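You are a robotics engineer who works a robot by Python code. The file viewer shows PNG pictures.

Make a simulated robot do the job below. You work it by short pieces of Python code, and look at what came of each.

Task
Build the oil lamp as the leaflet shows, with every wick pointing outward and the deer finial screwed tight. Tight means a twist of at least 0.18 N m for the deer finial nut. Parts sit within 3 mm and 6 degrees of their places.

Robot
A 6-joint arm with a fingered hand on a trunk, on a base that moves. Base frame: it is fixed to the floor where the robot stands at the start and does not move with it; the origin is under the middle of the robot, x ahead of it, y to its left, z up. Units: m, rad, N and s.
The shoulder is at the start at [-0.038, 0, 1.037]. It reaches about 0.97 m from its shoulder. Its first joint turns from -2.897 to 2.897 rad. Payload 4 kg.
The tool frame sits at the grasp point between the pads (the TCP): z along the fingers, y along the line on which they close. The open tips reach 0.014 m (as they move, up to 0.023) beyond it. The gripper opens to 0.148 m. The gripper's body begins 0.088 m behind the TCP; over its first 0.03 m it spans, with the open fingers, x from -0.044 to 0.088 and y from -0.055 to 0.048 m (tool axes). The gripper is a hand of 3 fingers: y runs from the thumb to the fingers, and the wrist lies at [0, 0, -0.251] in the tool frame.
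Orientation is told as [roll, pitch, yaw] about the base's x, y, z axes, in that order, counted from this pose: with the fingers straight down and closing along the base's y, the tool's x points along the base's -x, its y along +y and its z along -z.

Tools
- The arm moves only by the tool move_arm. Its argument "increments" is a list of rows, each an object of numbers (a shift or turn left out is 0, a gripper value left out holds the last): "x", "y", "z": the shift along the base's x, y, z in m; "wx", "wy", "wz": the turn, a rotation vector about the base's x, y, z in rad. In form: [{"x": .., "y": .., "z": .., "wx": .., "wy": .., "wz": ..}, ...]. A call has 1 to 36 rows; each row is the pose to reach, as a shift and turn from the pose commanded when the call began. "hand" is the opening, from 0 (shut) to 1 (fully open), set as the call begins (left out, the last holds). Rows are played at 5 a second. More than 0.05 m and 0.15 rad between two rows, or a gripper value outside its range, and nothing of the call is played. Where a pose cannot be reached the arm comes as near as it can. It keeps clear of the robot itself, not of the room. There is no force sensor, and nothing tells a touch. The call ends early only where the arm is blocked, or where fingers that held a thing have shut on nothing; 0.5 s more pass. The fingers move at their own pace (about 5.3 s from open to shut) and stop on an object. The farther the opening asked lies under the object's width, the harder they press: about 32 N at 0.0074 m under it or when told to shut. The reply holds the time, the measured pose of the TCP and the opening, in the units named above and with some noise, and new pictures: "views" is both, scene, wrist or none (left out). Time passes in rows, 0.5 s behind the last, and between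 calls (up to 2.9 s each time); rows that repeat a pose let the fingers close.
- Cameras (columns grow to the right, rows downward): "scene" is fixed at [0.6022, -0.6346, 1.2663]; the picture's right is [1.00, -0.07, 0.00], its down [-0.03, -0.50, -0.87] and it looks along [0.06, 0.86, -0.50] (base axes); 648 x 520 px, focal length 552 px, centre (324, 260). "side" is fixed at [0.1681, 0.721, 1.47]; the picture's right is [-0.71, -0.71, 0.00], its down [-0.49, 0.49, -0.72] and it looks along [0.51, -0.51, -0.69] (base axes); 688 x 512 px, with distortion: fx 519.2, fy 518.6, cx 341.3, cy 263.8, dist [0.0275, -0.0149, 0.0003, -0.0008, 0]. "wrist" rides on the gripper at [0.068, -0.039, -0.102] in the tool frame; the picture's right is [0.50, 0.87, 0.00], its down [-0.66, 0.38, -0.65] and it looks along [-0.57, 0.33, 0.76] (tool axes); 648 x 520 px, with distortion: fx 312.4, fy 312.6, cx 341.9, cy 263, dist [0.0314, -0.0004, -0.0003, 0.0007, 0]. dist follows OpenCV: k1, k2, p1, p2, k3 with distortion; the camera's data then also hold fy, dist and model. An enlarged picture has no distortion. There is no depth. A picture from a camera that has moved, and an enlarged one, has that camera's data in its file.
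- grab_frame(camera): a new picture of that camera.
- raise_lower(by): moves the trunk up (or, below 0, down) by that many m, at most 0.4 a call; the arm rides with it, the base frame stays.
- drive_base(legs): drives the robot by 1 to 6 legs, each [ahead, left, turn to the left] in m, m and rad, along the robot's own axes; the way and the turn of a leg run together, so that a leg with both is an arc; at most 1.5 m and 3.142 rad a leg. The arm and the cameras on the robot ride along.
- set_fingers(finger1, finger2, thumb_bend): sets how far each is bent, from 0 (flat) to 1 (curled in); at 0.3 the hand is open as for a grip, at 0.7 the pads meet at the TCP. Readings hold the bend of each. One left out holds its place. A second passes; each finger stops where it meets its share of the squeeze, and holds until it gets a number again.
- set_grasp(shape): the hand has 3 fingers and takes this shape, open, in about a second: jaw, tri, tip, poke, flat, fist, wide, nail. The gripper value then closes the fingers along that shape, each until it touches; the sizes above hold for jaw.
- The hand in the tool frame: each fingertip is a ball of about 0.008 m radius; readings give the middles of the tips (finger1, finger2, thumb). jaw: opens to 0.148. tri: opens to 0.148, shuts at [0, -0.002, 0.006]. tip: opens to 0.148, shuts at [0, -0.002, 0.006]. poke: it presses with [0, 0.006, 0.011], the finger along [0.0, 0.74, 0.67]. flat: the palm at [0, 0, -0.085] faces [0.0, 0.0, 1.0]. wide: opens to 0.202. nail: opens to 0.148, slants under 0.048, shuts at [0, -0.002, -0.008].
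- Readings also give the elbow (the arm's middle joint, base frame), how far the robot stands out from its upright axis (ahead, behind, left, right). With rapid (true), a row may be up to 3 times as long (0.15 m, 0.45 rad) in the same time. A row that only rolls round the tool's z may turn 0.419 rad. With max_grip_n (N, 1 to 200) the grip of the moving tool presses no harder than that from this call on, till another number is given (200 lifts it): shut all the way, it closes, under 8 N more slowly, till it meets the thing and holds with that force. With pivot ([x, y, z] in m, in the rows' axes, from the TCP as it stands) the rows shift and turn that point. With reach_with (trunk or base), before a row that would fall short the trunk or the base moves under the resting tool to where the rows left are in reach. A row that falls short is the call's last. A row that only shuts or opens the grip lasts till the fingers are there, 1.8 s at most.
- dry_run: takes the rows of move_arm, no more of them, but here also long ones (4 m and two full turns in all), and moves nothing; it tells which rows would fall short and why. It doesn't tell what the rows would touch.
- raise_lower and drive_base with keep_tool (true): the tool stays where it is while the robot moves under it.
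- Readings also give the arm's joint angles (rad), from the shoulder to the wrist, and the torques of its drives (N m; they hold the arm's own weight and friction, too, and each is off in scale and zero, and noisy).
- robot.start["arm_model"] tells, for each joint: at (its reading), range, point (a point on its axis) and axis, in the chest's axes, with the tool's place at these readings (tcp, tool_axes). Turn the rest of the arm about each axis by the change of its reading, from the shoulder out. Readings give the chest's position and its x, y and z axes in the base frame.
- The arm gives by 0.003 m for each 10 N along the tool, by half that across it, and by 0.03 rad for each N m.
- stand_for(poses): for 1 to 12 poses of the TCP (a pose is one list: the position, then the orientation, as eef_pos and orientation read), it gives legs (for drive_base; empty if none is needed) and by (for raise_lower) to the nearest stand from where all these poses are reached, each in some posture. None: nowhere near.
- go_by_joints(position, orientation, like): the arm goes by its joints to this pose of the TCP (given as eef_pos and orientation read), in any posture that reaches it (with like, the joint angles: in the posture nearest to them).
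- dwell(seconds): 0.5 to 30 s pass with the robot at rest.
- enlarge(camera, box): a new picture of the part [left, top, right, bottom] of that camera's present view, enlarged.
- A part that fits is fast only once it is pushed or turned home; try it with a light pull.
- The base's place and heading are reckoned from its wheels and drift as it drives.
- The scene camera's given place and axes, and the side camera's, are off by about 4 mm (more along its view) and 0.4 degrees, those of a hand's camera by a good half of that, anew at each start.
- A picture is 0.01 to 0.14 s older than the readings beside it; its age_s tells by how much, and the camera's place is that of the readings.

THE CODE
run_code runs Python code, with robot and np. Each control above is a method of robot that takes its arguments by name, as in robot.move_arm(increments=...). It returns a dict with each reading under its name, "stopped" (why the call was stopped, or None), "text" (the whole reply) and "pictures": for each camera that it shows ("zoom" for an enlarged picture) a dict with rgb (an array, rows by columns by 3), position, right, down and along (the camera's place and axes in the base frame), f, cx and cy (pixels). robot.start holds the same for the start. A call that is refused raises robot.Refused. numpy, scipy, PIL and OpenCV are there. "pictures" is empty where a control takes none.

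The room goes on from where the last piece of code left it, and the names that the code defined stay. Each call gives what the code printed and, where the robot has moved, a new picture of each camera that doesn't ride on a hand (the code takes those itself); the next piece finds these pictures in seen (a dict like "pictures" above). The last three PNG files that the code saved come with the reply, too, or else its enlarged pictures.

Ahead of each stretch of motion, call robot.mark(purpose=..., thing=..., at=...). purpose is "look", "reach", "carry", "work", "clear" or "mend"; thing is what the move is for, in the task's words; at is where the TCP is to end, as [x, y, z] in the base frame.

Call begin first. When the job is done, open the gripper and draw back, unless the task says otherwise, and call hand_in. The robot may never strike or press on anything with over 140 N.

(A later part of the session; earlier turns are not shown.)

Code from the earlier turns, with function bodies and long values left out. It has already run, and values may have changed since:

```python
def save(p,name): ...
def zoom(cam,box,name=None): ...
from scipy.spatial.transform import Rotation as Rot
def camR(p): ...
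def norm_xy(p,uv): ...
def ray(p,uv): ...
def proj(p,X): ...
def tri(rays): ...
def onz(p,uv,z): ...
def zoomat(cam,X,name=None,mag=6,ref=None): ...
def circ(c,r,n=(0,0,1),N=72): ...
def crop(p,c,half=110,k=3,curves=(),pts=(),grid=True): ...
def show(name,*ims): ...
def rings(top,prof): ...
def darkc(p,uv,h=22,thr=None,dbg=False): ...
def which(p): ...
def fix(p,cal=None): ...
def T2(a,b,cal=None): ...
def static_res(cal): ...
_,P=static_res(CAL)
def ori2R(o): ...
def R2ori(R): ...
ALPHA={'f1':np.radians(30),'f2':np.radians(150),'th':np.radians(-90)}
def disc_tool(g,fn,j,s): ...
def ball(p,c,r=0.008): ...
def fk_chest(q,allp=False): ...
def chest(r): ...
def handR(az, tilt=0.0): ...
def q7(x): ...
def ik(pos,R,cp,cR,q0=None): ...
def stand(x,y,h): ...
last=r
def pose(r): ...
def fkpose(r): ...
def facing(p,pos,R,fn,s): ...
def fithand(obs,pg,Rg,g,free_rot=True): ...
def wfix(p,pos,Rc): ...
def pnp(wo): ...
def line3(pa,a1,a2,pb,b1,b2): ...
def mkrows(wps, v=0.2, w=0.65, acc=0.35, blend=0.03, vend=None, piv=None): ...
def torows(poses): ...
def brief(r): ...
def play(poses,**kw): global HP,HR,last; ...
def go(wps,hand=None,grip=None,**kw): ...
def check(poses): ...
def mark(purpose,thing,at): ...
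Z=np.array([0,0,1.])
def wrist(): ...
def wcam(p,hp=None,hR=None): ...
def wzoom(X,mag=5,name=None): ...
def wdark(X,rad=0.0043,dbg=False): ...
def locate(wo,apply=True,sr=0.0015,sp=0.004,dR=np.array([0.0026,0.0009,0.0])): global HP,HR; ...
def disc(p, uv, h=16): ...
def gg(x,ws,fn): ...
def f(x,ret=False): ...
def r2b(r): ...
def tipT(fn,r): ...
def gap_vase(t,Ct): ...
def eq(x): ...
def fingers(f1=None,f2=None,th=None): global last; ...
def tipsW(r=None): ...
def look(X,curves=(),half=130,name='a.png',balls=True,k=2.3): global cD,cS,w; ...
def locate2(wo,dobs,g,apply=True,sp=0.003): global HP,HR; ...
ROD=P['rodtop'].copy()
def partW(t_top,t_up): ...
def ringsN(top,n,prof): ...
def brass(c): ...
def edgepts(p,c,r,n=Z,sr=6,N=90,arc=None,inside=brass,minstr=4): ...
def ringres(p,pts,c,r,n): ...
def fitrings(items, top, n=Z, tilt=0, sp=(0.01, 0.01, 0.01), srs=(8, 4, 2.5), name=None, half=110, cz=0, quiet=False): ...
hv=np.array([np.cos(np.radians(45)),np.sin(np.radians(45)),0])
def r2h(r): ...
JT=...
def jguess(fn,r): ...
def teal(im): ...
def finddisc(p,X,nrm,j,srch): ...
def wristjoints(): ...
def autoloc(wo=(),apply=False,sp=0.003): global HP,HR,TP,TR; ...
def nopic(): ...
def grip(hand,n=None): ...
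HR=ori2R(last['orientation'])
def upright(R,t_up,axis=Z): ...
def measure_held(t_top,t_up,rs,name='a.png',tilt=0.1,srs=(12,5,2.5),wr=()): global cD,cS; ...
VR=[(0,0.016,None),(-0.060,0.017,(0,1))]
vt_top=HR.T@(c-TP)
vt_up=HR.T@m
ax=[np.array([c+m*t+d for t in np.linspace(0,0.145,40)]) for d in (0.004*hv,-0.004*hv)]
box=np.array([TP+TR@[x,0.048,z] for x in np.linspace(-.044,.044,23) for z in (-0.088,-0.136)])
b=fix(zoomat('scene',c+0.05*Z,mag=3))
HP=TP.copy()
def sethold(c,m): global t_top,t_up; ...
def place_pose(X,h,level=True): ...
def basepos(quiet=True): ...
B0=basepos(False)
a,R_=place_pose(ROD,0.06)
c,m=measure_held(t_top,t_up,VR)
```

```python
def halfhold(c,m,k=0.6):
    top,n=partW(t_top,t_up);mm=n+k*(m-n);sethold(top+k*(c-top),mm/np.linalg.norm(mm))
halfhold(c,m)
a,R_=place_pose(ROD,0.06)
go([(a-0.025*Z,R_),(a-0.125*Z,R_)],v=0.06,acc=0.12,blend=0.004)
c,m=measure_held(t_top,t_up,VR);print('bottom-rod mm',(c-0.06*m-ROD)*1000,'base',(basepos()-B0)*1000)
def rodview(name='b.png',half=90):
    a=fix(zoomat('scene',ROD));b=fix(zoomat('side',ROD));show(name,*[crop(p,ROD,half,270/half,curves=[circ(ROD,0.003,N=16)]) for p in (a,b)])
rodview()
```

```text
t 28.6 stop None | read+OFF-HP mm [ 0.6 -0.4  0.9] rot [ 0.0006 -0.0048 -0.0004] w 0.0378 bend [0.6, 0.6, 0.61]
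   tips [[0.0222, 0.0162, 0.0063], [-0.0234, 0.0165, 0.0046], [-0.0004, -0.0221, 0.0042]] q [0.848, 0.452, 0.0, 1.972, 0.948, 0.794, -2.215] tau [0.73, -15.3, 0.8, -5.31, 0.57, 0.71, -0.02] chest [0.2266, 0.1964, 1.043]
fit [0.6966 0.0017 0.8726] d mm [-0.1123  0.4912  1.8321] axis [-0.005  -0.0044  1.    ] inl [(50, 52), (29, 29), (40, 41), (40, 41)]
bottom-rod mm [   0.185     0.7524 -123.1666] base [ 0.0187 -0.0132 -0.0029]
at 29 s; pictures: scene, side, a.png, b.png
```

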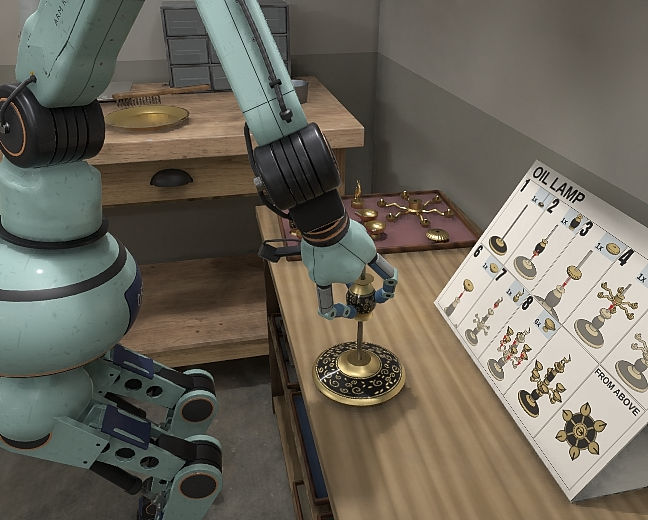

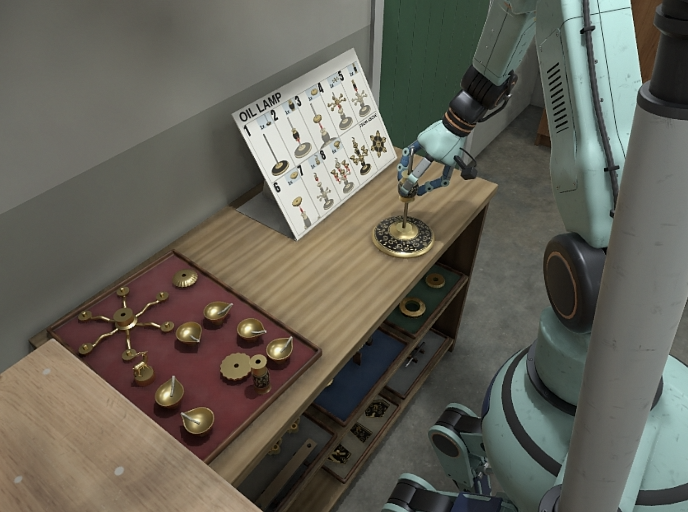

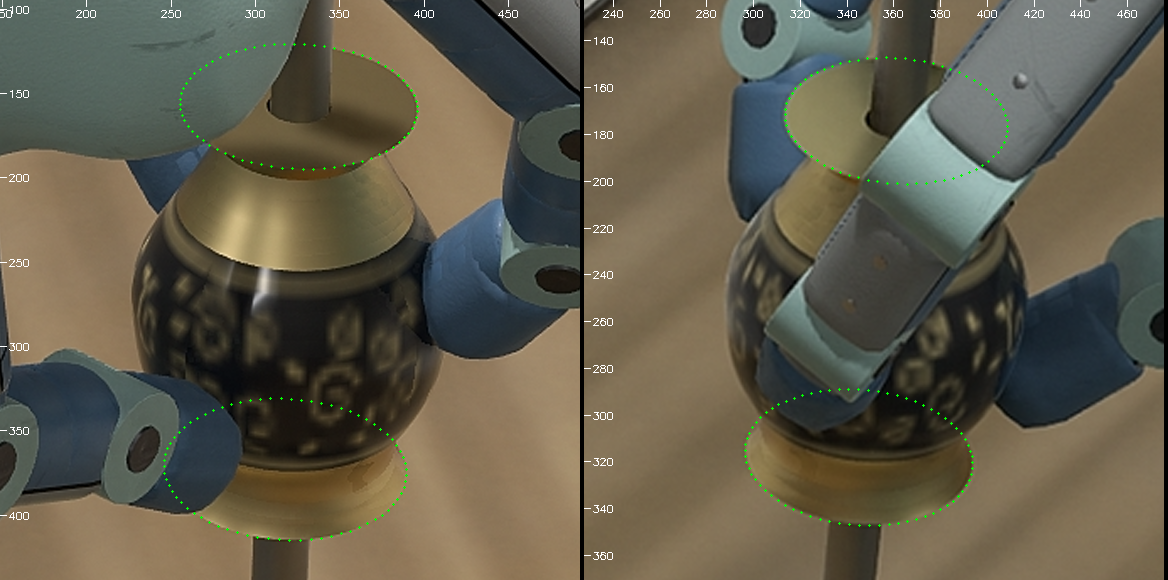

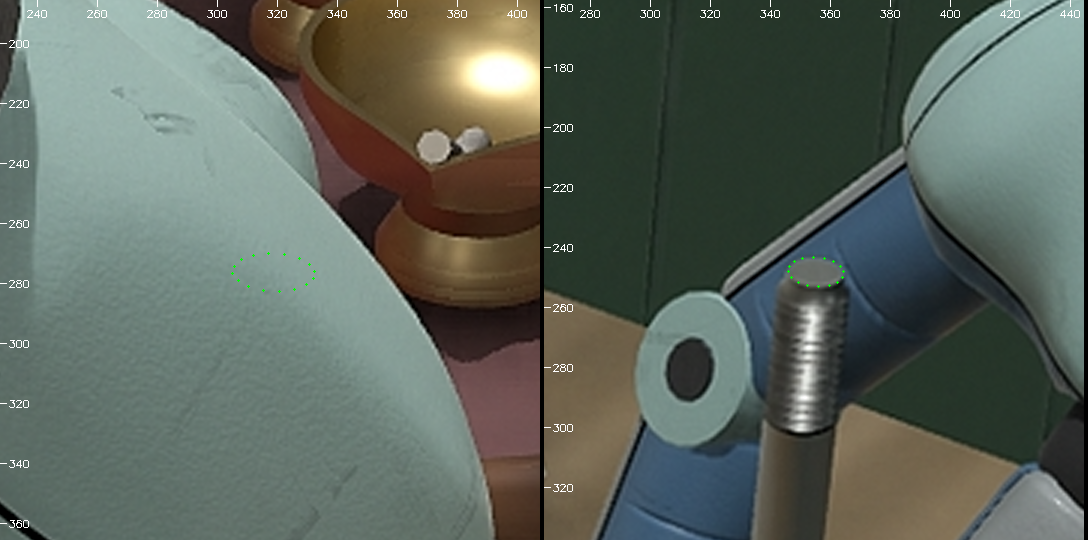

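```python
sethold(c,m)
a,R_=place_pose(B0,0.06)
go([(np.r_[a[:2],HP[2]-0.008],R_),(a,R_)],v=0.05,acc=0.1,vend=0.06,blend=0.004)
c,m=measure_held(t_top,t_up,VR,srs=(6,4,2.5));print('bottom-seat mm',(c-0.06*m-B0)*1000)
rodview()
```

```text
t 31.3 stop None | read+OFF-HP mm [-0.5 -0.6  0.8] rot [ 0.0042 -0.0006 -0.0004] w 0.0376 bend [0.59, 0.6, 0.61]
   tips [[0.0222, 0.0162, 0.0063], [-0.0224, 0.0158, 0.0046], [-0.0004, -0.0221, 0.0042]] q [0.826, 0.627, 0.0, 1.957, 1.096, 0.698, -2.393] tau [1.95, -17.11, 0.66, -4.18, 0.2, 0.59, 0.06] chest [0.2266, 0.1965, 1.043]
fit [0.6964 0.0009 0.7929] d mm [-0.3201 -0.3877 -0.4087] axis [-0.016   0.0006  0.9999] inl [(19, 43), (30, 35), (38, 42), (4, 45)]
bottom-seat mm [ 0.6427 -0.4228 -0.401 ]
at 31 s; pictures: scene, side, a.png, b.png
```

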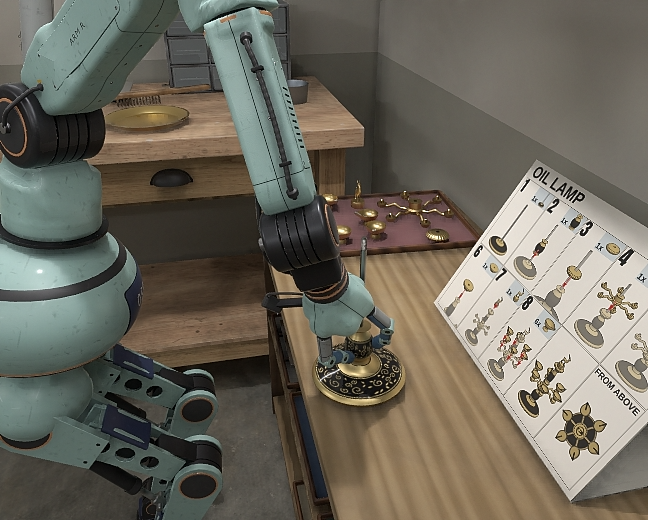

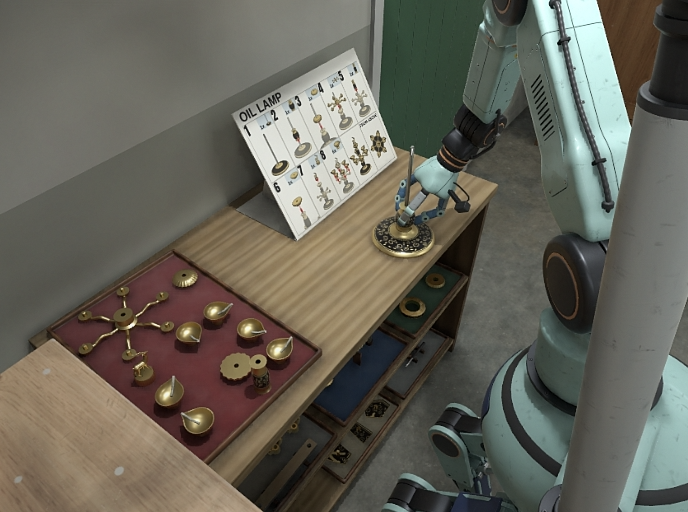

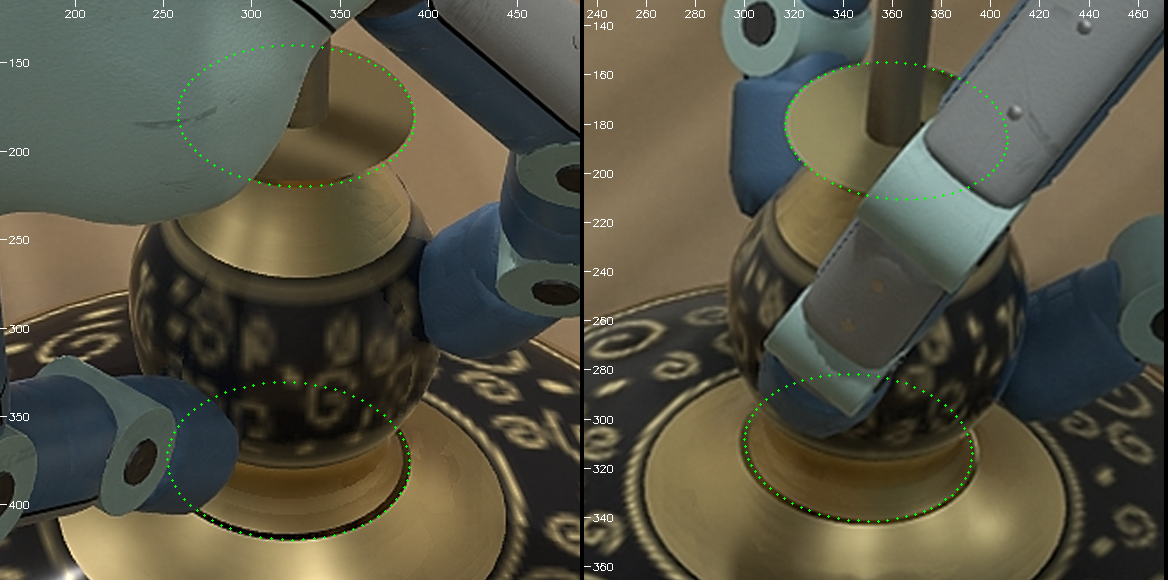

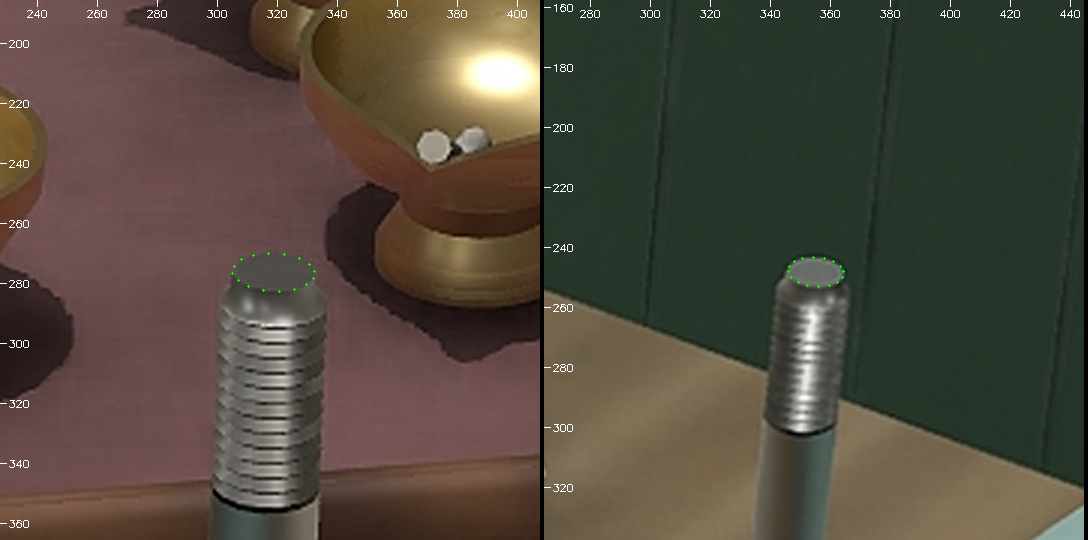

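```python
def handpts(rs):
    pts=[]
    for fn,r in zip(('f1','f2','th'),rs):
        a=ALPHA[fn];g=jguess(fn,r);ch=[(r,0.006,0.0088),(g[2],g[3],0.0105),(g[0],g[1],0.012),(0.033,-0.09,0.011)]
        for i in range(3):
            for u in np.linspace(0,1,5):
                q=np.array(ch[i])*(1-u)+np.array(ch[i+1])*u;pts.append([q[0]*np.cos(a),q[0]*np.sin(a),q[1],q[2]])
    for a in np.arange(12)*np.pi/6: pts.append([0.036*np.cos(a),0.036*np.sin(a),-0.099,0.012]);pts.append([0.016*np.cos(a),0.016*np.sin(a),-0.098,0.012])
    pts+=[[0,0,-0.098,0.012],[0,0,-0.13,0.04],[0,0,-0.16,0.04],[0,0,-0.2,0.055],[0,0,-0.25,0.065],[0.072,-0.042,-0.11,0.022],[0.05,-0.03,-0.115,0.015]]
    return np.array(pts)
def dcyl(X,c,r,z0,z1):
    dr=np.hypot(X[:,0]-c[0],X[:,1]-c[1])-r;dz=np.maximum(z0-X[:,2],X[:,2]-z1);return np.where((dr>0)&(dz>0),np.hypot(dr,dz),np.maximum(dr,dz))
LF0=np.array([0.8538,0.177,0.7034]);LFu=np.array([0.0606,-0.4126,0]);LFv=np.array([0.1473,0.0217,0.2618])
def dleaf(X):
    d=X-LF0;u=np.clip(d@LFu/(LFu@LFu),0,1);v=np.clip(d@LFv/(LFv@LFv),0,1);return np.linalg.norm(d-np.outer(u,LFu)-np.outer(v,LFv),axis=1)
def dbench(X):
    d=X-np.array([0.787,0.685,0.881]);q=np.c_[d@[0.985,0.174,0],d@[0.174,-0.985,0],d[:,2]];return np.linalg.norm(np.maximum(q,0),axis=1)+np.minimum(q.max(1),0)
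OB={'rod':(ROD,0.004,0.7,0.936),'base':(ROD,0.073,0.7,0.722),'vaseL':(ROD,0.022,0.73,0.7935),'slim':(P['slim'],0.015,0.7,0.781),'deer':(P['deer'],0.022,0.7,0.783),'hub':(P['hub'],0.02,0.7,0.737)}
def clear(poses,rs,skip=()):
    H=handpts(rs if np.ndim(rs) else [rs]*3);best={};prev=(HP,HR)
    for i,(p,R) in enumerate(poses):
        for u in (0.33,0.66,1):
            X=(prev[0]+H[:,:3]@prev[1].T)*(1-u)+u*(p+H[:,:3]@R.T)
            D={k:dcyl(X,*o) for k,o in OB.items() if k not in skip};D['leaf']=dleaf(X);D['bench']=dbench(X)
            for k,d in D.items():
                d=d-H[:,3];j=d.argmin()
                if k not in best or d[j]<best[k][0]: best[k]=(d[j],i,j)
        prev=(p,R)
    print('clear mm',{k:(round(v[0]*1000),v[1],int(v[2])) for k,v in best.items() if v[0]<0.05})
def azv(a): return np.array([np.cos(np.radians(a)),np.sin(np.radians(a)),0])
Rc=handR(75);TRAY=0.7087
Cc=np.r_[P['collar'][:2],TRAY+0.0088]
pgc=Cc-Rc@np.array([0,0.018,0.006]);print([pgc+Rc@tipT(fn,0.046) for fn in ALPHA])
wp=[(HP-0.045*hv+0.06*Z,HR),(np.array([0.575,-0.01,0.86]),handR(55,18)),(np.array([0.60,0.15,0.87]),handR(68,5)),(pgc+[-0.02,-0.015,0.09],Rc),(pgc+0.03*Z,Rc)]
ps=mkrows(wp,blend=0.05);clear(ps,0.046);check(ps+[(pgc,Rc)]);print(robot.dry_run(increments=torows(ps+[(pgc,Rc)]))['text'])
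wp2=[(HP-0.025*hv+0.05*Z,HR),(HP-0.025*hv+0.245*Z,HR),(pgc+[-0.02,-0.03,0.12],Rc),(pgc+0.03*Z,Rc)]
ps2=mkrows(wp2,blend=0.05);clear(ps2,0.046);check(ps2)
nopic()
```

```text
[array([0.8837, 0.4378, 0.7175]), array([0.9606, 0.4172, 0.7175]), array([0.9043, 0.3608, 0.7175])]
clear mm {'rod': (6, 0, 51), 'base': (10, 0, 30), 'vaseL': (9, 1, 0)}
24 rows; qmin [-0.1367  0.1079  0.6947 -0.0275  0.5725 -2.3866  0.    ] qmax [ 0.9488  1.146   2.3173  1.0824  1.1489 -0.9971  0.    ]
every row is in reach
fingertips at the last pose, as now bent (base frame): [[0.906, 0.43, 0.717], [0.949, 0.418, 0.718], [0.918, 0.387, 0.719]]
clear mm {'rod': (5, 0, 51), 'base': (10, 0, 30), 'vaseL': (9, 1, 0)}
24 rows; qmin [-0.1367  0.1764  0.7183 -0.0274  0.7012 -2.3824  0.    ] qmax [ 0.9368  1.0921  1.9801  1.081   1.1489 -0.9971  0.    ]
at 31 s; pictures: scene, side, a.png
```

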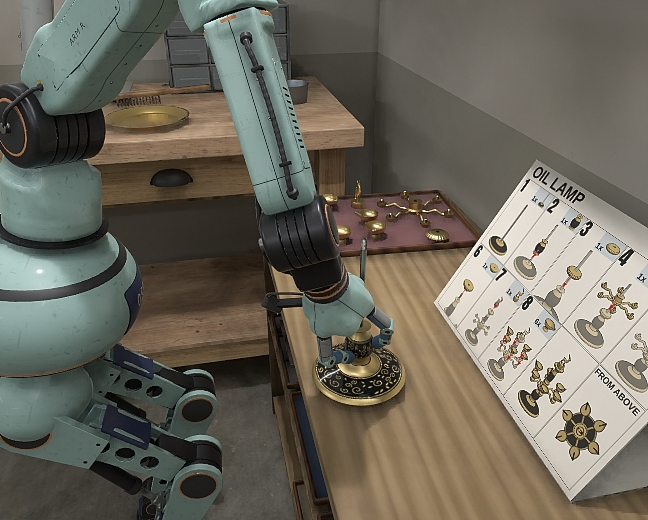

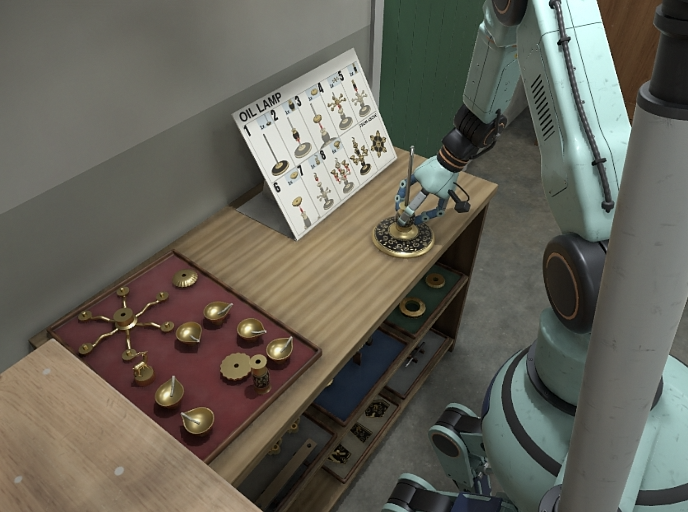

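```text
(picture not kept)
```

```python
hp_=HP.copy()
mark('clear','lower vase of the oil lamp',hp_-0.025*hv+0.06*Z)
play([(HP,HR)]+mkrows([(hp_-0.025*hv+0.06*Z,HR)],v=0.12,acc=0.25),hand=r2h(0.046))
mark('reach','ribbed collar of the oil lamp',pgc)
ps=mkrows([(hp_-0.025*hv+0.25*Z,HR),(pgc+[-0.02,-0.03,0.12],Rc),(pgc+0.06*Z,Rc),(pgc+0.025*Z,Rc)],blend=0.05,vend=0.2);clear(ps,0.046)
play(ps)
p,uv=wdark(P['collar'],dbg=True)
autoloc([(p,P['collar'],uv,0.0002)])
a=fix(zoomat('scene',B0+0.04*Z));b=fix(zoomat('side',B0+0.04*Z))
V1,_=fitrings([(a,0,0.016,None),(b,0,0.016,None)],B0+0.06*Z,name='b.png')
look(Cc+0.015*Z,rings(P['collar'],[(0,0.0043),(-0.008,0.026)]),half=160)
```

```text
t 33.8 stop None | read+OFF-HP mm [-0.6 -0.8  0.8] rot [ 0.002  -0.0013 -0.0004] w 0.0763 bend [0.49, 0.49, 0.5]
   tips [[0.04, 0.0232, 0.0066], [-0.0402, 0.0227, 0.0068], [0.0001, -0.0463, 0.0062]] q [0.897, 0.496, 0.0, 1.977, 0.958, 0.789, -2.285] tau [1.66, -14.76, 0.83, -4.9, 0.17, 0.56, 0.07] chest [0.2265, 0.1965, 1.043]
clear mm {'rod': (21, 8, 30), 'vaseL': (35, 0, 15)}
t 38.9 stop None | read+OFF-HP mm [ 0.9  1.9 -0.2] rot [ 0.0009 -0.0044 -0.0032] w 0.0762 bend [0.49, 0.49, 0.49]
   tips [[0.04, 0.0232, 0.0066], [-0.0402, 0.0227, 0.0068], [0.0001, -0.0463, 0.0062]] q [-0.138, 1.096, 0.0, 0.723, -0.028, 1.136, -0.995] tau [-1.44, -23.35, 0.74, -6.64, -0.08, -0.04, 0.0] chest [0.2266, 0.1965, 1.043]
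  dark (np.int64(320), np.int64(253)) [320.2969 252.9324] [36.3719 44.5372]
autoloc dp [-0.55  0.85  2.89] +- [0.12 0.13 0.15] drot [ 0.0005 -0.0037 -0.0032] ['cf10', 'cf11', 'cf20', 'cf21', 'if20', 'if21', 'ith1'] maxres 2.0 | true-read [-9.2 -5.2  3.8]
fit [0.6969 0.0026 0.7917] d mm [ 0.1966  1.3221 -1.6157] axis [ 0. -0.  1.] inl [(83, 84), (0, 0)]
at 39 s; pictures: scene, side, b.png, a.png
```

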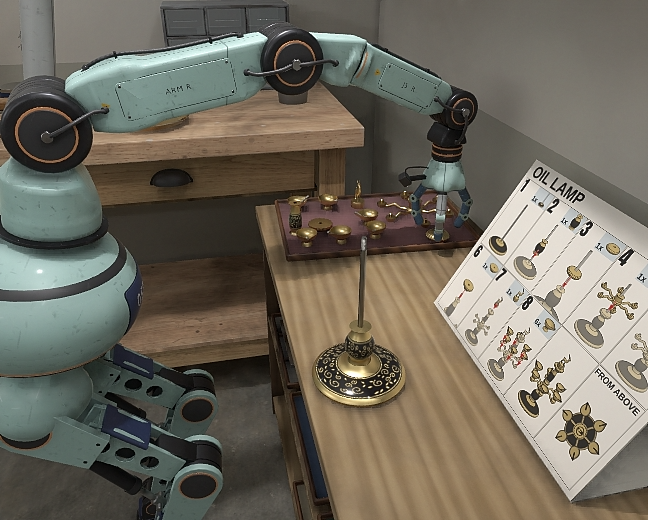

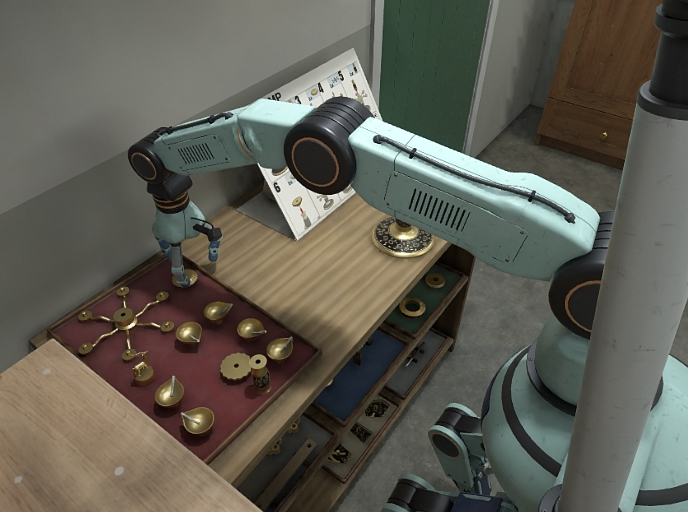

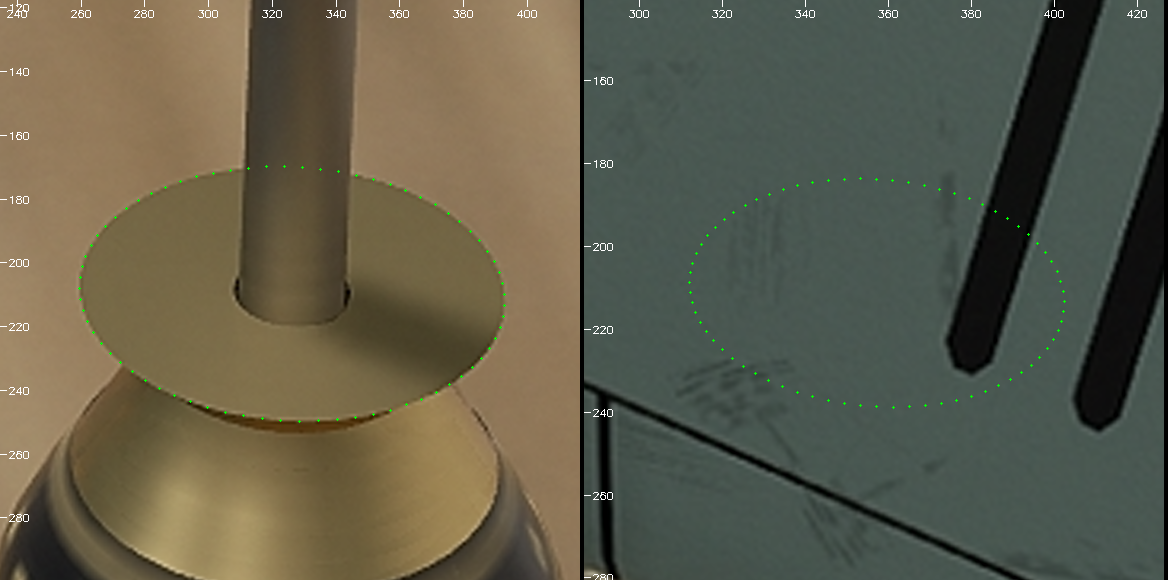

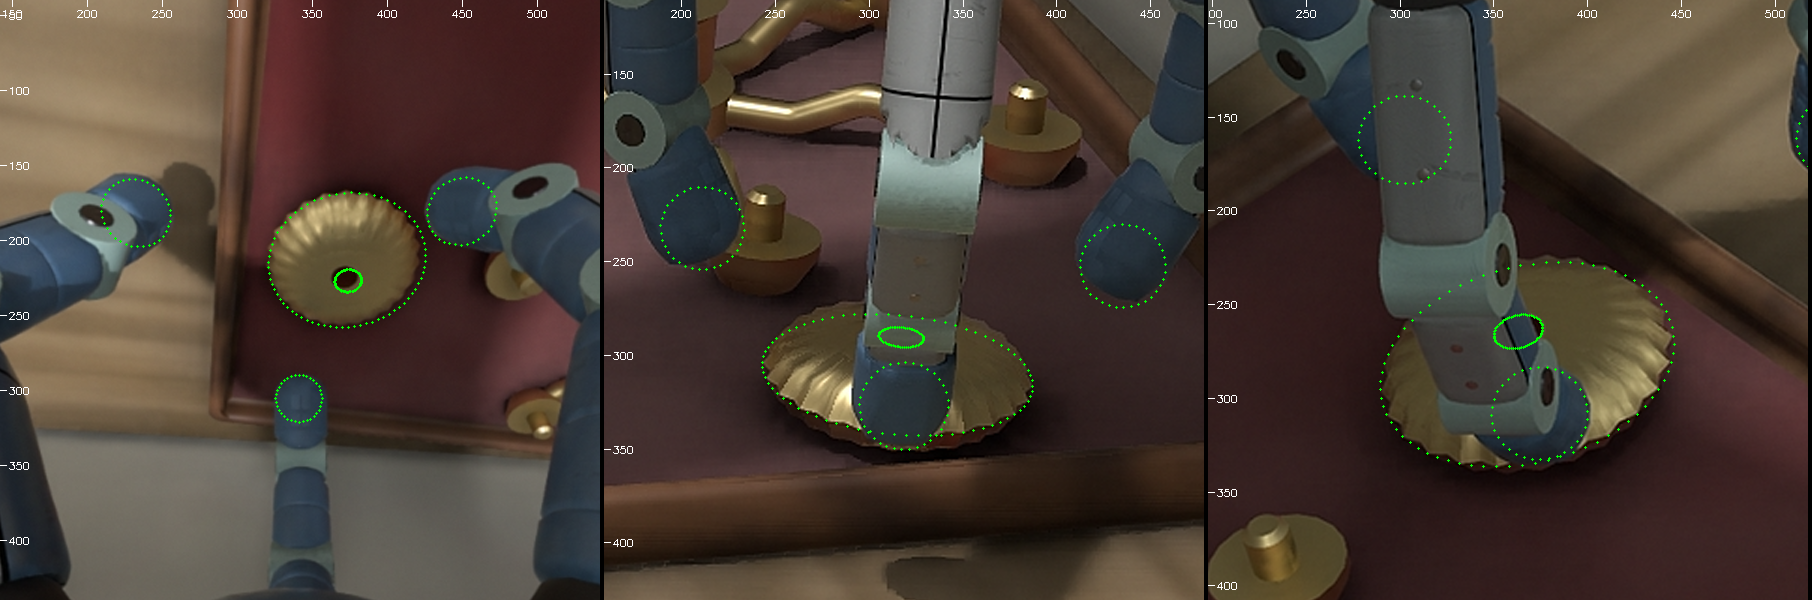

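```python
SC=np.array([1.007,1.004,1.010])
def torows(poses):
    out=[]
    for p,R in poses:
        d=(p-HP)*SC;w_=Rot.from_matrix(R@HR.T).as_rotvec()
        out.append({k:float(round(x,6)) for k,x in zip(('x','y','z','wx','wy','wz'),np.r_[d,w_])})
    return out
HP=TP.copy();HR=Rot.from_rotvec([0.0012,-0.003,-0.001]).as_matrix()@HR;OFF=np.array([-0.009,-0.0053,0.0033])
Cc=np.r_[P['collar'][:2],TRAY+0.0083];pgc=Cc-Rc@np.array([0,0.018,0.006])
go([(pgc+0.015*Z,Rc),(pgc,Rc)],v=0.06,vend=0.06,blend=0.005)
p,uv=wdark(P['collar'],dbg=True)
autoloc([(p,P['collar'],uv,0.0002)]);print('collar centre in tool',TR.T@(P['collar']-0.008*Z-TP))
look(Cc+0.005*Z,rings(P['collar'],[(0,0.0043),(-0.008,0.026)]),half=160)
```

```text
t 40.4 stop None | read+OFF-HP mm [-0.7 -1.9  1.6] rot [ 0.0062 -0.0038 -0.0022] w 0.0762 bend [0.49, 0.5, 0.49]
   tips [[0.0405, 0.0226, 0.0062], [-0.0402, 0.0227, 0.0068], [0.0001, -0.0463, 0.0062]] q [-0.131, 1.145, 0.0, 0.698, -0.023, 1.11, -1.002] tau [-1.13, -20.32, 0.84, -5.68, -0.12, -0.33, 0.02] chest [0.2262, 0.1963, 1.043]
  dark (np.int64(331), np.int64(253)) [332.5639 252.7621] [32.7933 44.2504]
autoloc dp [ 0.01 -1.5   2.1 ] +- [0.13 0.14 0.16] drot [ 0.0062 -0.0033 -0.0026] ['cf10', 'cf11', 'cf20', 'cf21', 'if21', 'ith1'] maxres 1.7 | true-read [-8.3 -4.9  3.8]
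collar centre in tool [0.0005 0.0194 0.0085]
at 40 s; pictures: scene, side, a.png
```

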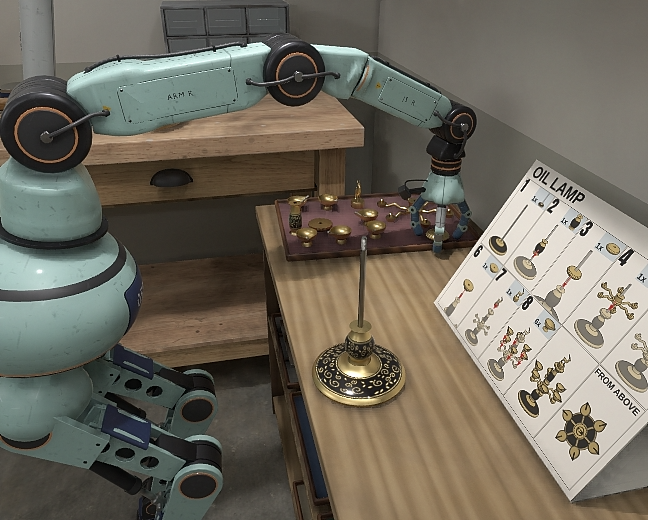

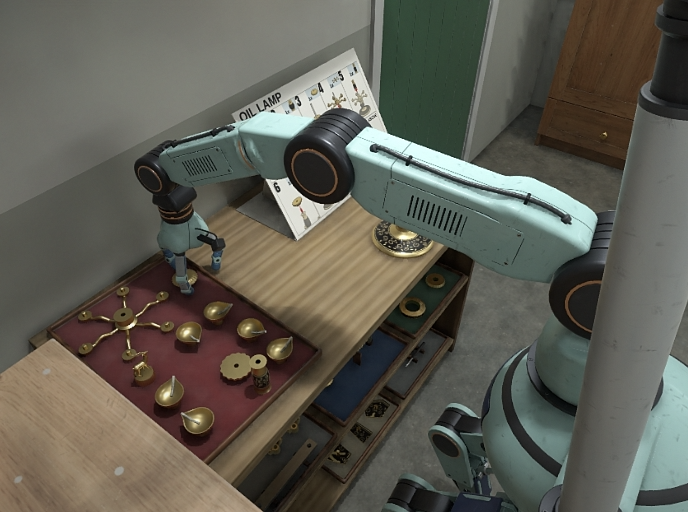

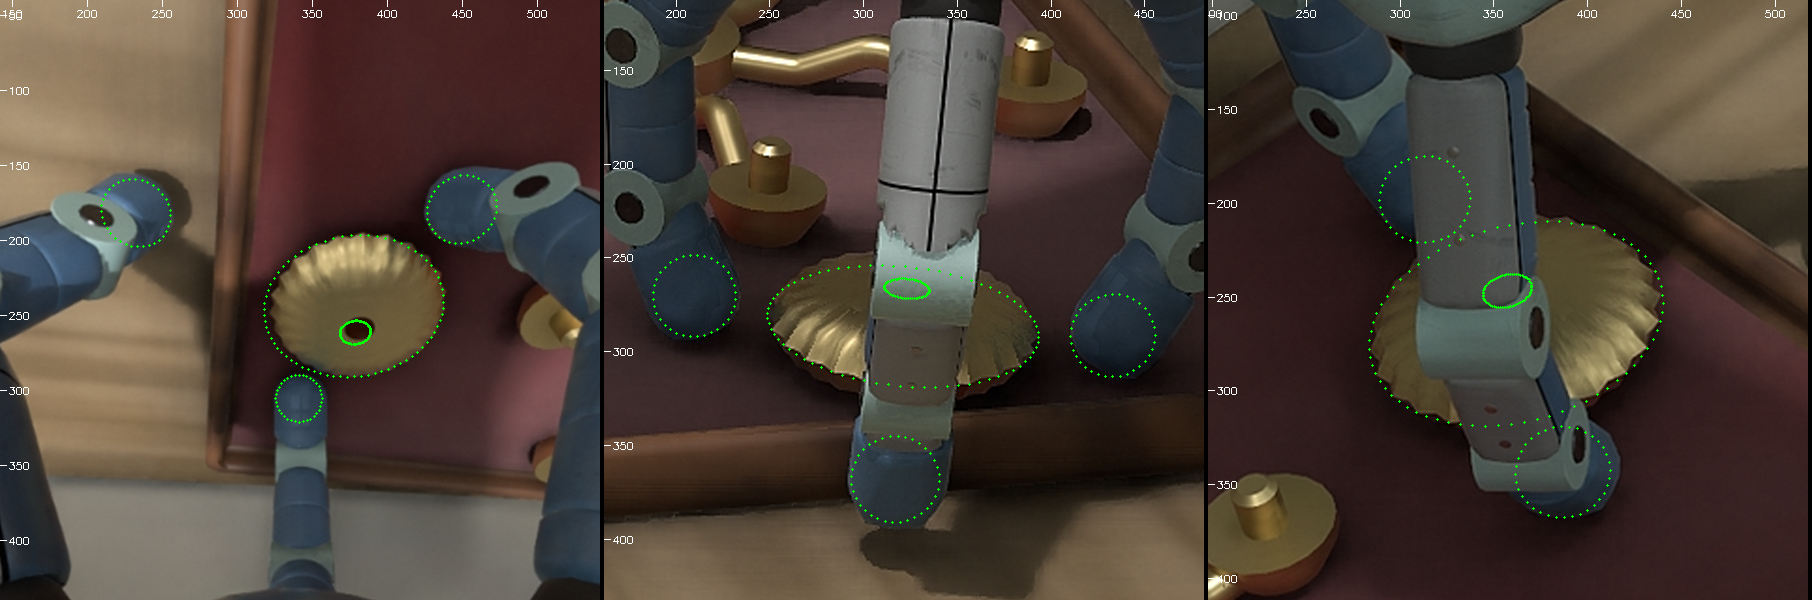

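```python
go([(HP+0.001*Z+0.0008*azv(75),None)],v=0.05,grip=16)
fingers(0.026,0.026)
print([round(float(np.hypot(*t[:2])),4) for t in last['fingertips']])
p,uv=wdark(P['collar'],dbg=True);print(proj(p,P['collar']))
autoloc();print('collar centre in tool',TR.T@(P['collar']-0.008*Z-TP))
look(Cc+0.005*Z,rings(P['collar'],[(0,0.0043),(-0.008,0.026)]),half=160)
```

```text
t 40.8 stop None | read+OFF-HP mm [ 0.3 -1.9  2. ] rot [ 0.0057 -0.0057 -0.0012] w 0.0762 bend [0.49, 0.5, 0.49]
   tips [[0.0405, 0.0226, 0.0062], [-0.0402, 0.0227, 0.0068], [0.0001, -0.0463, 0.0062]] q [-0.133, 1.152, 0.0, 0.686, -0.023, 1.117, -1.002] tau [-1.94, -21.33, 0.96, -5.89, -0.22, -0.62, 0.08] chest [0.2262, 0.1963, 1.043]
t 41.8 stop None | read+OFF-HP mm [ 1.1 -2.1  2. ] rot [ 0.0071 -0.0081 -0.0012] w 0.0614 bend [0.51, 0.5, 0.49]
   tips [[0.0378, 0.0214, 0.0062], [-0.0392, 0.0212, 0.0069], [0.0001, -0.0463, 0.0062]] q [-0.133, 1.15, 0.0, 0.688, -0.023, 1.114, -1.0] tau [-1.47, -19.6, 0.88, -5.18, -0.37, 0.21, 0.03] chest [0.2263, 0.1964, 1.043]
[0.0434, 0.0446, 0.0463]
  dark (np.int64(333), np.int64(247)) [333.4396 247.4719] [33.4662 44.7278]
[[325.025  258.7888]]
autoloc dp [ 1.56 -1.24  1.66] +- [0.15 0.18 0.16] drot [ 0.0072 -0.0069 -0.002 ] ['cf10', 'cf11', 'cf20', 'cf21', 'if20', 'if21', 'ith1'] maxres 4.5 | true-read [-8.5 -4.4  3. ]
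collar centre in tool [0.0019 0.0179 0.0091]
at 42 s; pictures: scene, side, a.png
```

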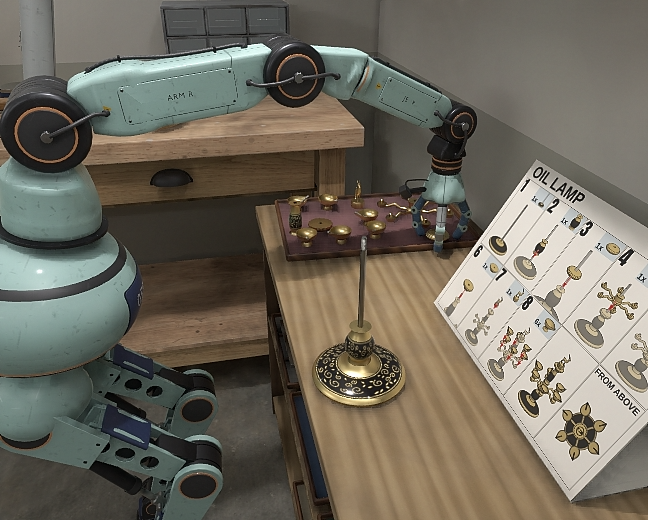

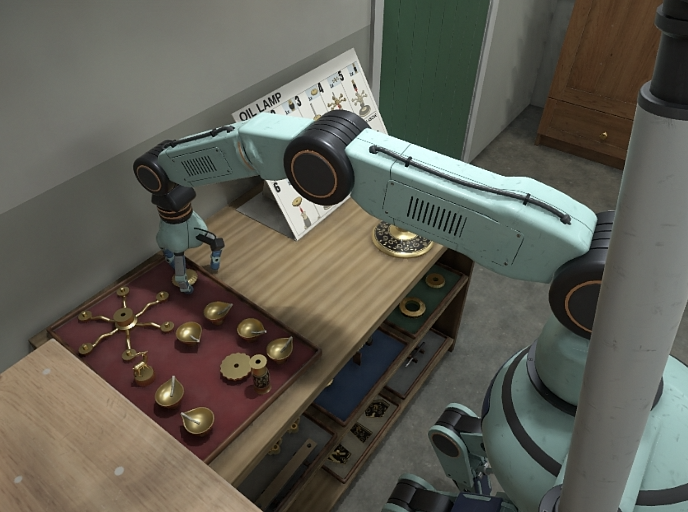

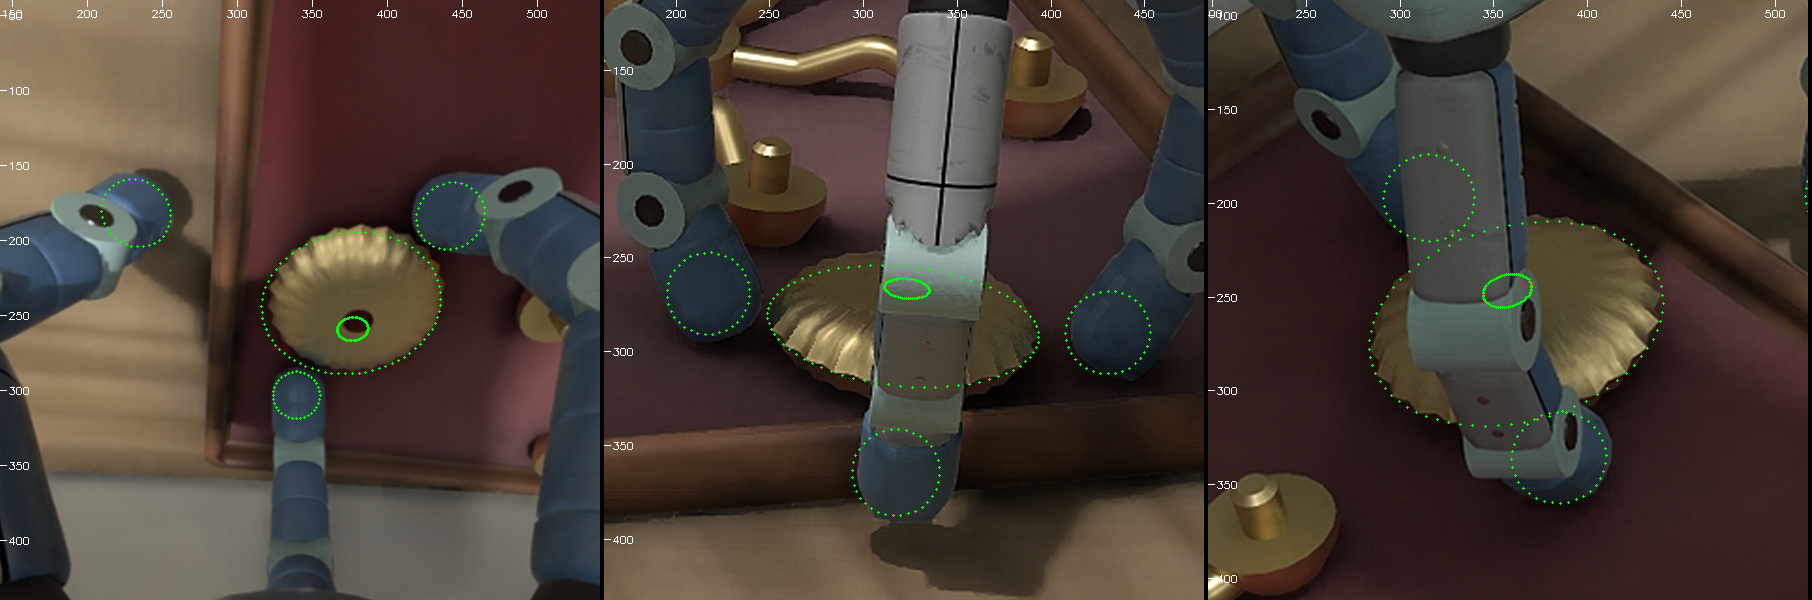

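```python
go([(HP+0.0022*Z-0.0006*azv(75),None)],v=0.05)
p,uv=wdark(P['collar'])
autoloc([(p,P['collar'],uv,0.0002)]);print('collar centre in tool',TR.T@(P['collar']-0.008*Z-TP))
a=fix(zoomat('scene',Cc));t=[TP+TR@np.array(x) for x in last['fingertips']]
wz=wcam(zoom('wrist',[290,255,398,342]),TP,TR)
show('a.png',crop(a,t[0],50,5,curves=[ball(a,t[0])]),crop(a,t[1],50,5,curves=[ball(a,t[1])]),wz['rgb'])
```

```text
t 42.5 stop None | read+OFF-HP mm [ 0.1 -1.6  0.5] rot [ 0.0052 -0.0076 -0.0012] w 0.0621 bend [0.5, 0.49, 0.49]
   tips [[0.0386, 0.0218, 0.0075], [-0.0401, 0.0225, 0.0073], [0.0001, -0.0463, 0.0062]] q [-0.133, 1.14, 0.0, 0.703, -0.024, 1.107, -1.0] tau [-1.0, -20.81, 0.9, -4.96, -0.3, 0.12, 0.01] chest [0.2263, 0.1964, 1.043]
autoloc dp [ 0.32 -1.76  0.14] +- [0.13 0.16 0.17] drot [ 0.0053 -0.0068 -0.0021] ['cf10', 'cf11', 'cf20', 'cf21', 'if21', 'ith1'] maxres 3.8 | true-read [-8.8 -5.4  2.9]
collar centre in tool [0.0009 0.0194 0.0098]
at 42 s; pictures: scene, side, a.png
```

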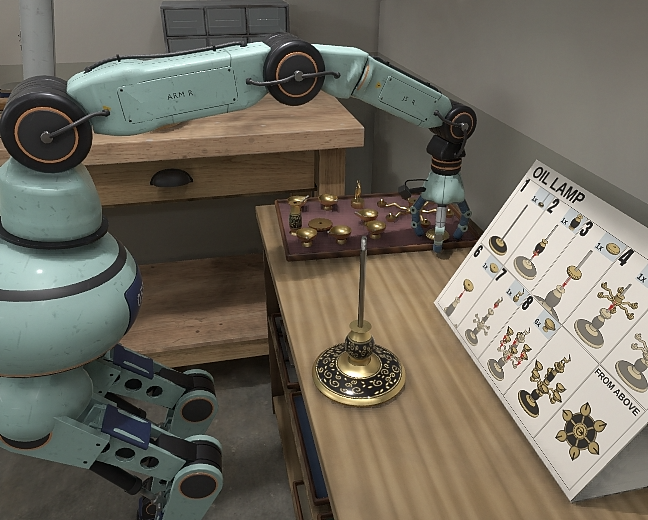

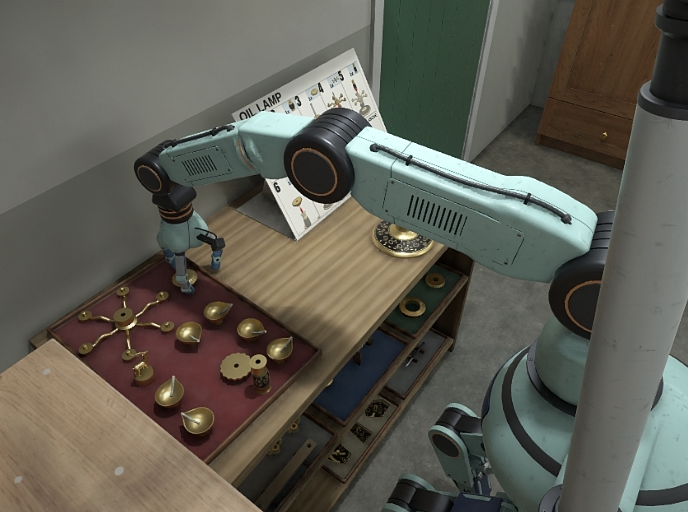

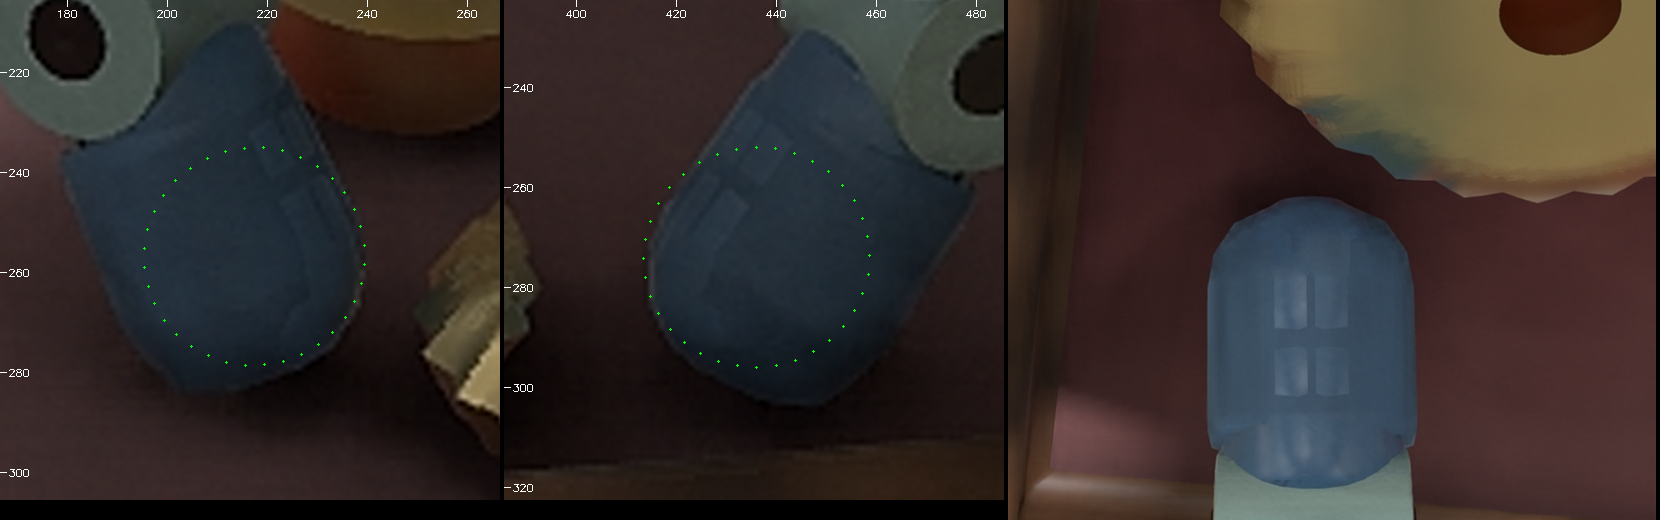

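```python
mark('mend','ribbed collar of the oil lamp',HP)
fingers(0.048,0.048)
p,uv=wdark(P['collar'])
autoloc([(p,P['collar'],uv,0.0002)]);ct=TR.T@(P['collar']-0.008*Z-TP);print('collar centre in tool',ct,'tip heights',[(TP+TR@np.array(x))[2] for x in last['fingertips']])
nopic()
```

```text
t 43.8 stop None | read+OFF-HP mm [-1.6 -1.1  1.3] rot [ 0.0041 -0.0042 -0.0002] w 0.0632 bend [0.5, 0.49, 0.5]
   tips [[0.0385, 0.0222, 0.0081], [-0.0402, 0.0219, 0.008], [0.0001, -0.0463, 0.0062]] q [-0.133, 1.141, 0.0, 0.7, -0.023, 1.114, -1.004] tau [-0.36, -20.88, 0.64, -6.05, -0.46, -0.16, -0.01] chest [0.2263, 0.1965, 1.043]
autoloc dp [-0.68 -1.49  1.06] +- [0.15 0.18 0.17] drot [ 0.0042 -0.0027 -0.0012] ['cf10', 'cf11', 'cf20', 'cf21', 'if20', 'if21', 'ith1'] maxres 3.9 | true-read [-8.1 -5.6  3.1]
collar centre in tool [-0.0002  0.0194  0.0107] tip heights [np.float64(0.7192068003340006), np.float64(0.7194270759288837), np.float64(0.7208425190788166)]
at 44 s; pictures: scene, side, a.png
```

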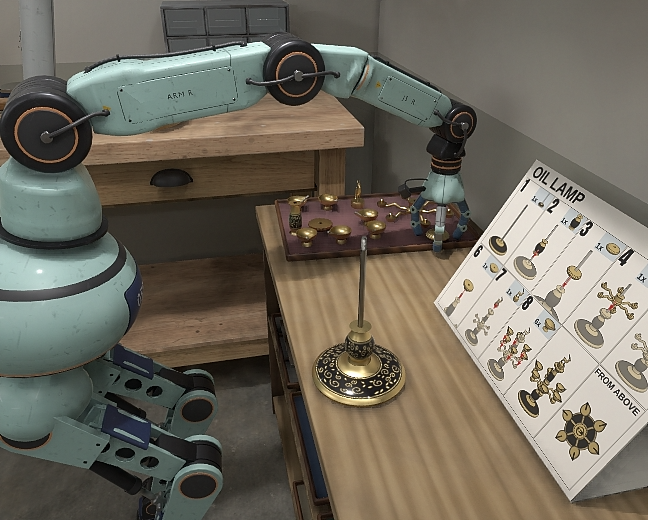

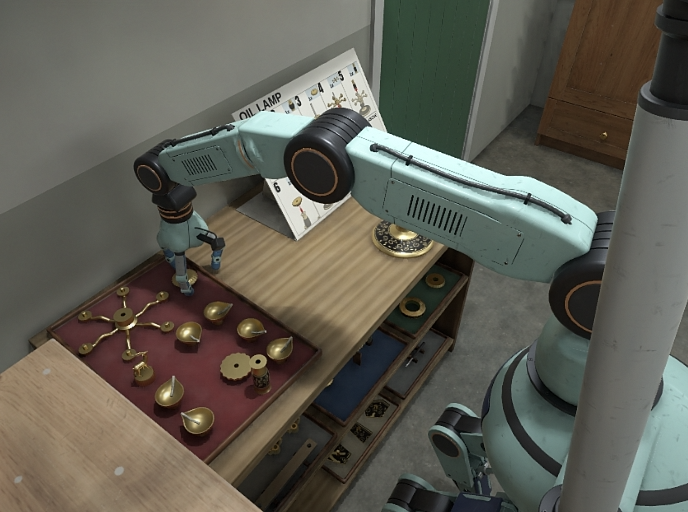

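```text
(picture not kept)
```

```python
print(last['text']);print(np.array(JT['f']));print(np.array(JT['th']))
print(wristjoints())
a=fix(zoomat('scene',Cc+0.02*Z));w=wrist();show('a.png',w['rgb'],a['rgb'])
```

```text
time_s: 43.8
eef_pos: [0.9237, 0.4096, 0.7242]
orientation: [0.005, -0.003, -0.262]
gripper_width: 0.0632
shape: fingers
bend: [0.5, 0.49, 0.5]
fingertips: [[0.0385, 0.0222, 0.0081], [-0.0402, 0.0219, 0.008], [0.0001, -0.0463, 0.0062]]
joint angles: [-0.133, 1.141, 0.0, 0.7, -0.023, 1.114, -1.004]
joint torques: [-0.36, -20.88, 0.64, -6.05, -0.46, -0.16, -0.01]
elbow: [0.6113, 0.3109, 1.0936]
trunk travel left (down, up): [-0.188, 0.129]
robot x, y, heading: [0.2945, 0.2066, 0.163]
stands out: [0.732, 0.311, 0.331, 0.26]
chest position: [0.2263, 0.1965, 1.043]
chest axes: [[0.9696, 0.1628, -0.1829], [-0.1656, 0.9862, 0.0], [0.1804, 0.0303, 0.9831]]
[[ 0.082   0.0662 -0.0464  0.0777 -0.0145]
 [ 0.0398  0.0605 -0.0436  0.0536 -0.0104]
 [ 0.0462  0.0632 -0.044   0.0585 -0.01  ]
 [ 0.0464  0.0636 -0.0441  0.0588 -0.0099]
 [ 0.0434  0.0618 -0.0431  0.056  -0.009 ]
 [ 0.0443  0.062  -0.043   0.0568 -0.0084]
 [ 0.0444  0.0614 -0.0429  0.0571 -0.0086]]
[[ 0.082   0.0659 -0.0458  0.0783 -0.0143]
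 [ 0.0398  0.0628 -0.044   0.0474 -0.0138]
 [ 0.0344  0.0592 -0.0423  0.0423 -0.013 ]
 [ 0.0344  0.0592 -0.0422  0.0423 -0.0129]
 [ 0.0234  0.0544 -0.0404  0.0338 -0.0136]
 [ 0.0463  0.0647 -0.0453  0.0515 -0.0141]
 [ 0.0463  0.0647 -0.0453  0.0515 -0.0141]
 [ 0.0463  0.0647 -0.0453  0.0515 -0.0141]
 [ 0.0463  0.0647 -0.0453  0.0515 -0.0141]
 [ 0.0463  0.0647 -0.0453  0.0515 -0.0141]]
{'th': array([ 0.0647, -0.0453,  0.0515, -0.0141]), 'thok': 2, 'f1': array([ 0.0614, -0.0429,  0.0571, -0.0086]), 'f1ok': 2, 'f2': array([ 0.0623, -0.0434,  0.0582, -0.0092]), 'f2ok': 0}
at 44 s; pictures: a.png
```

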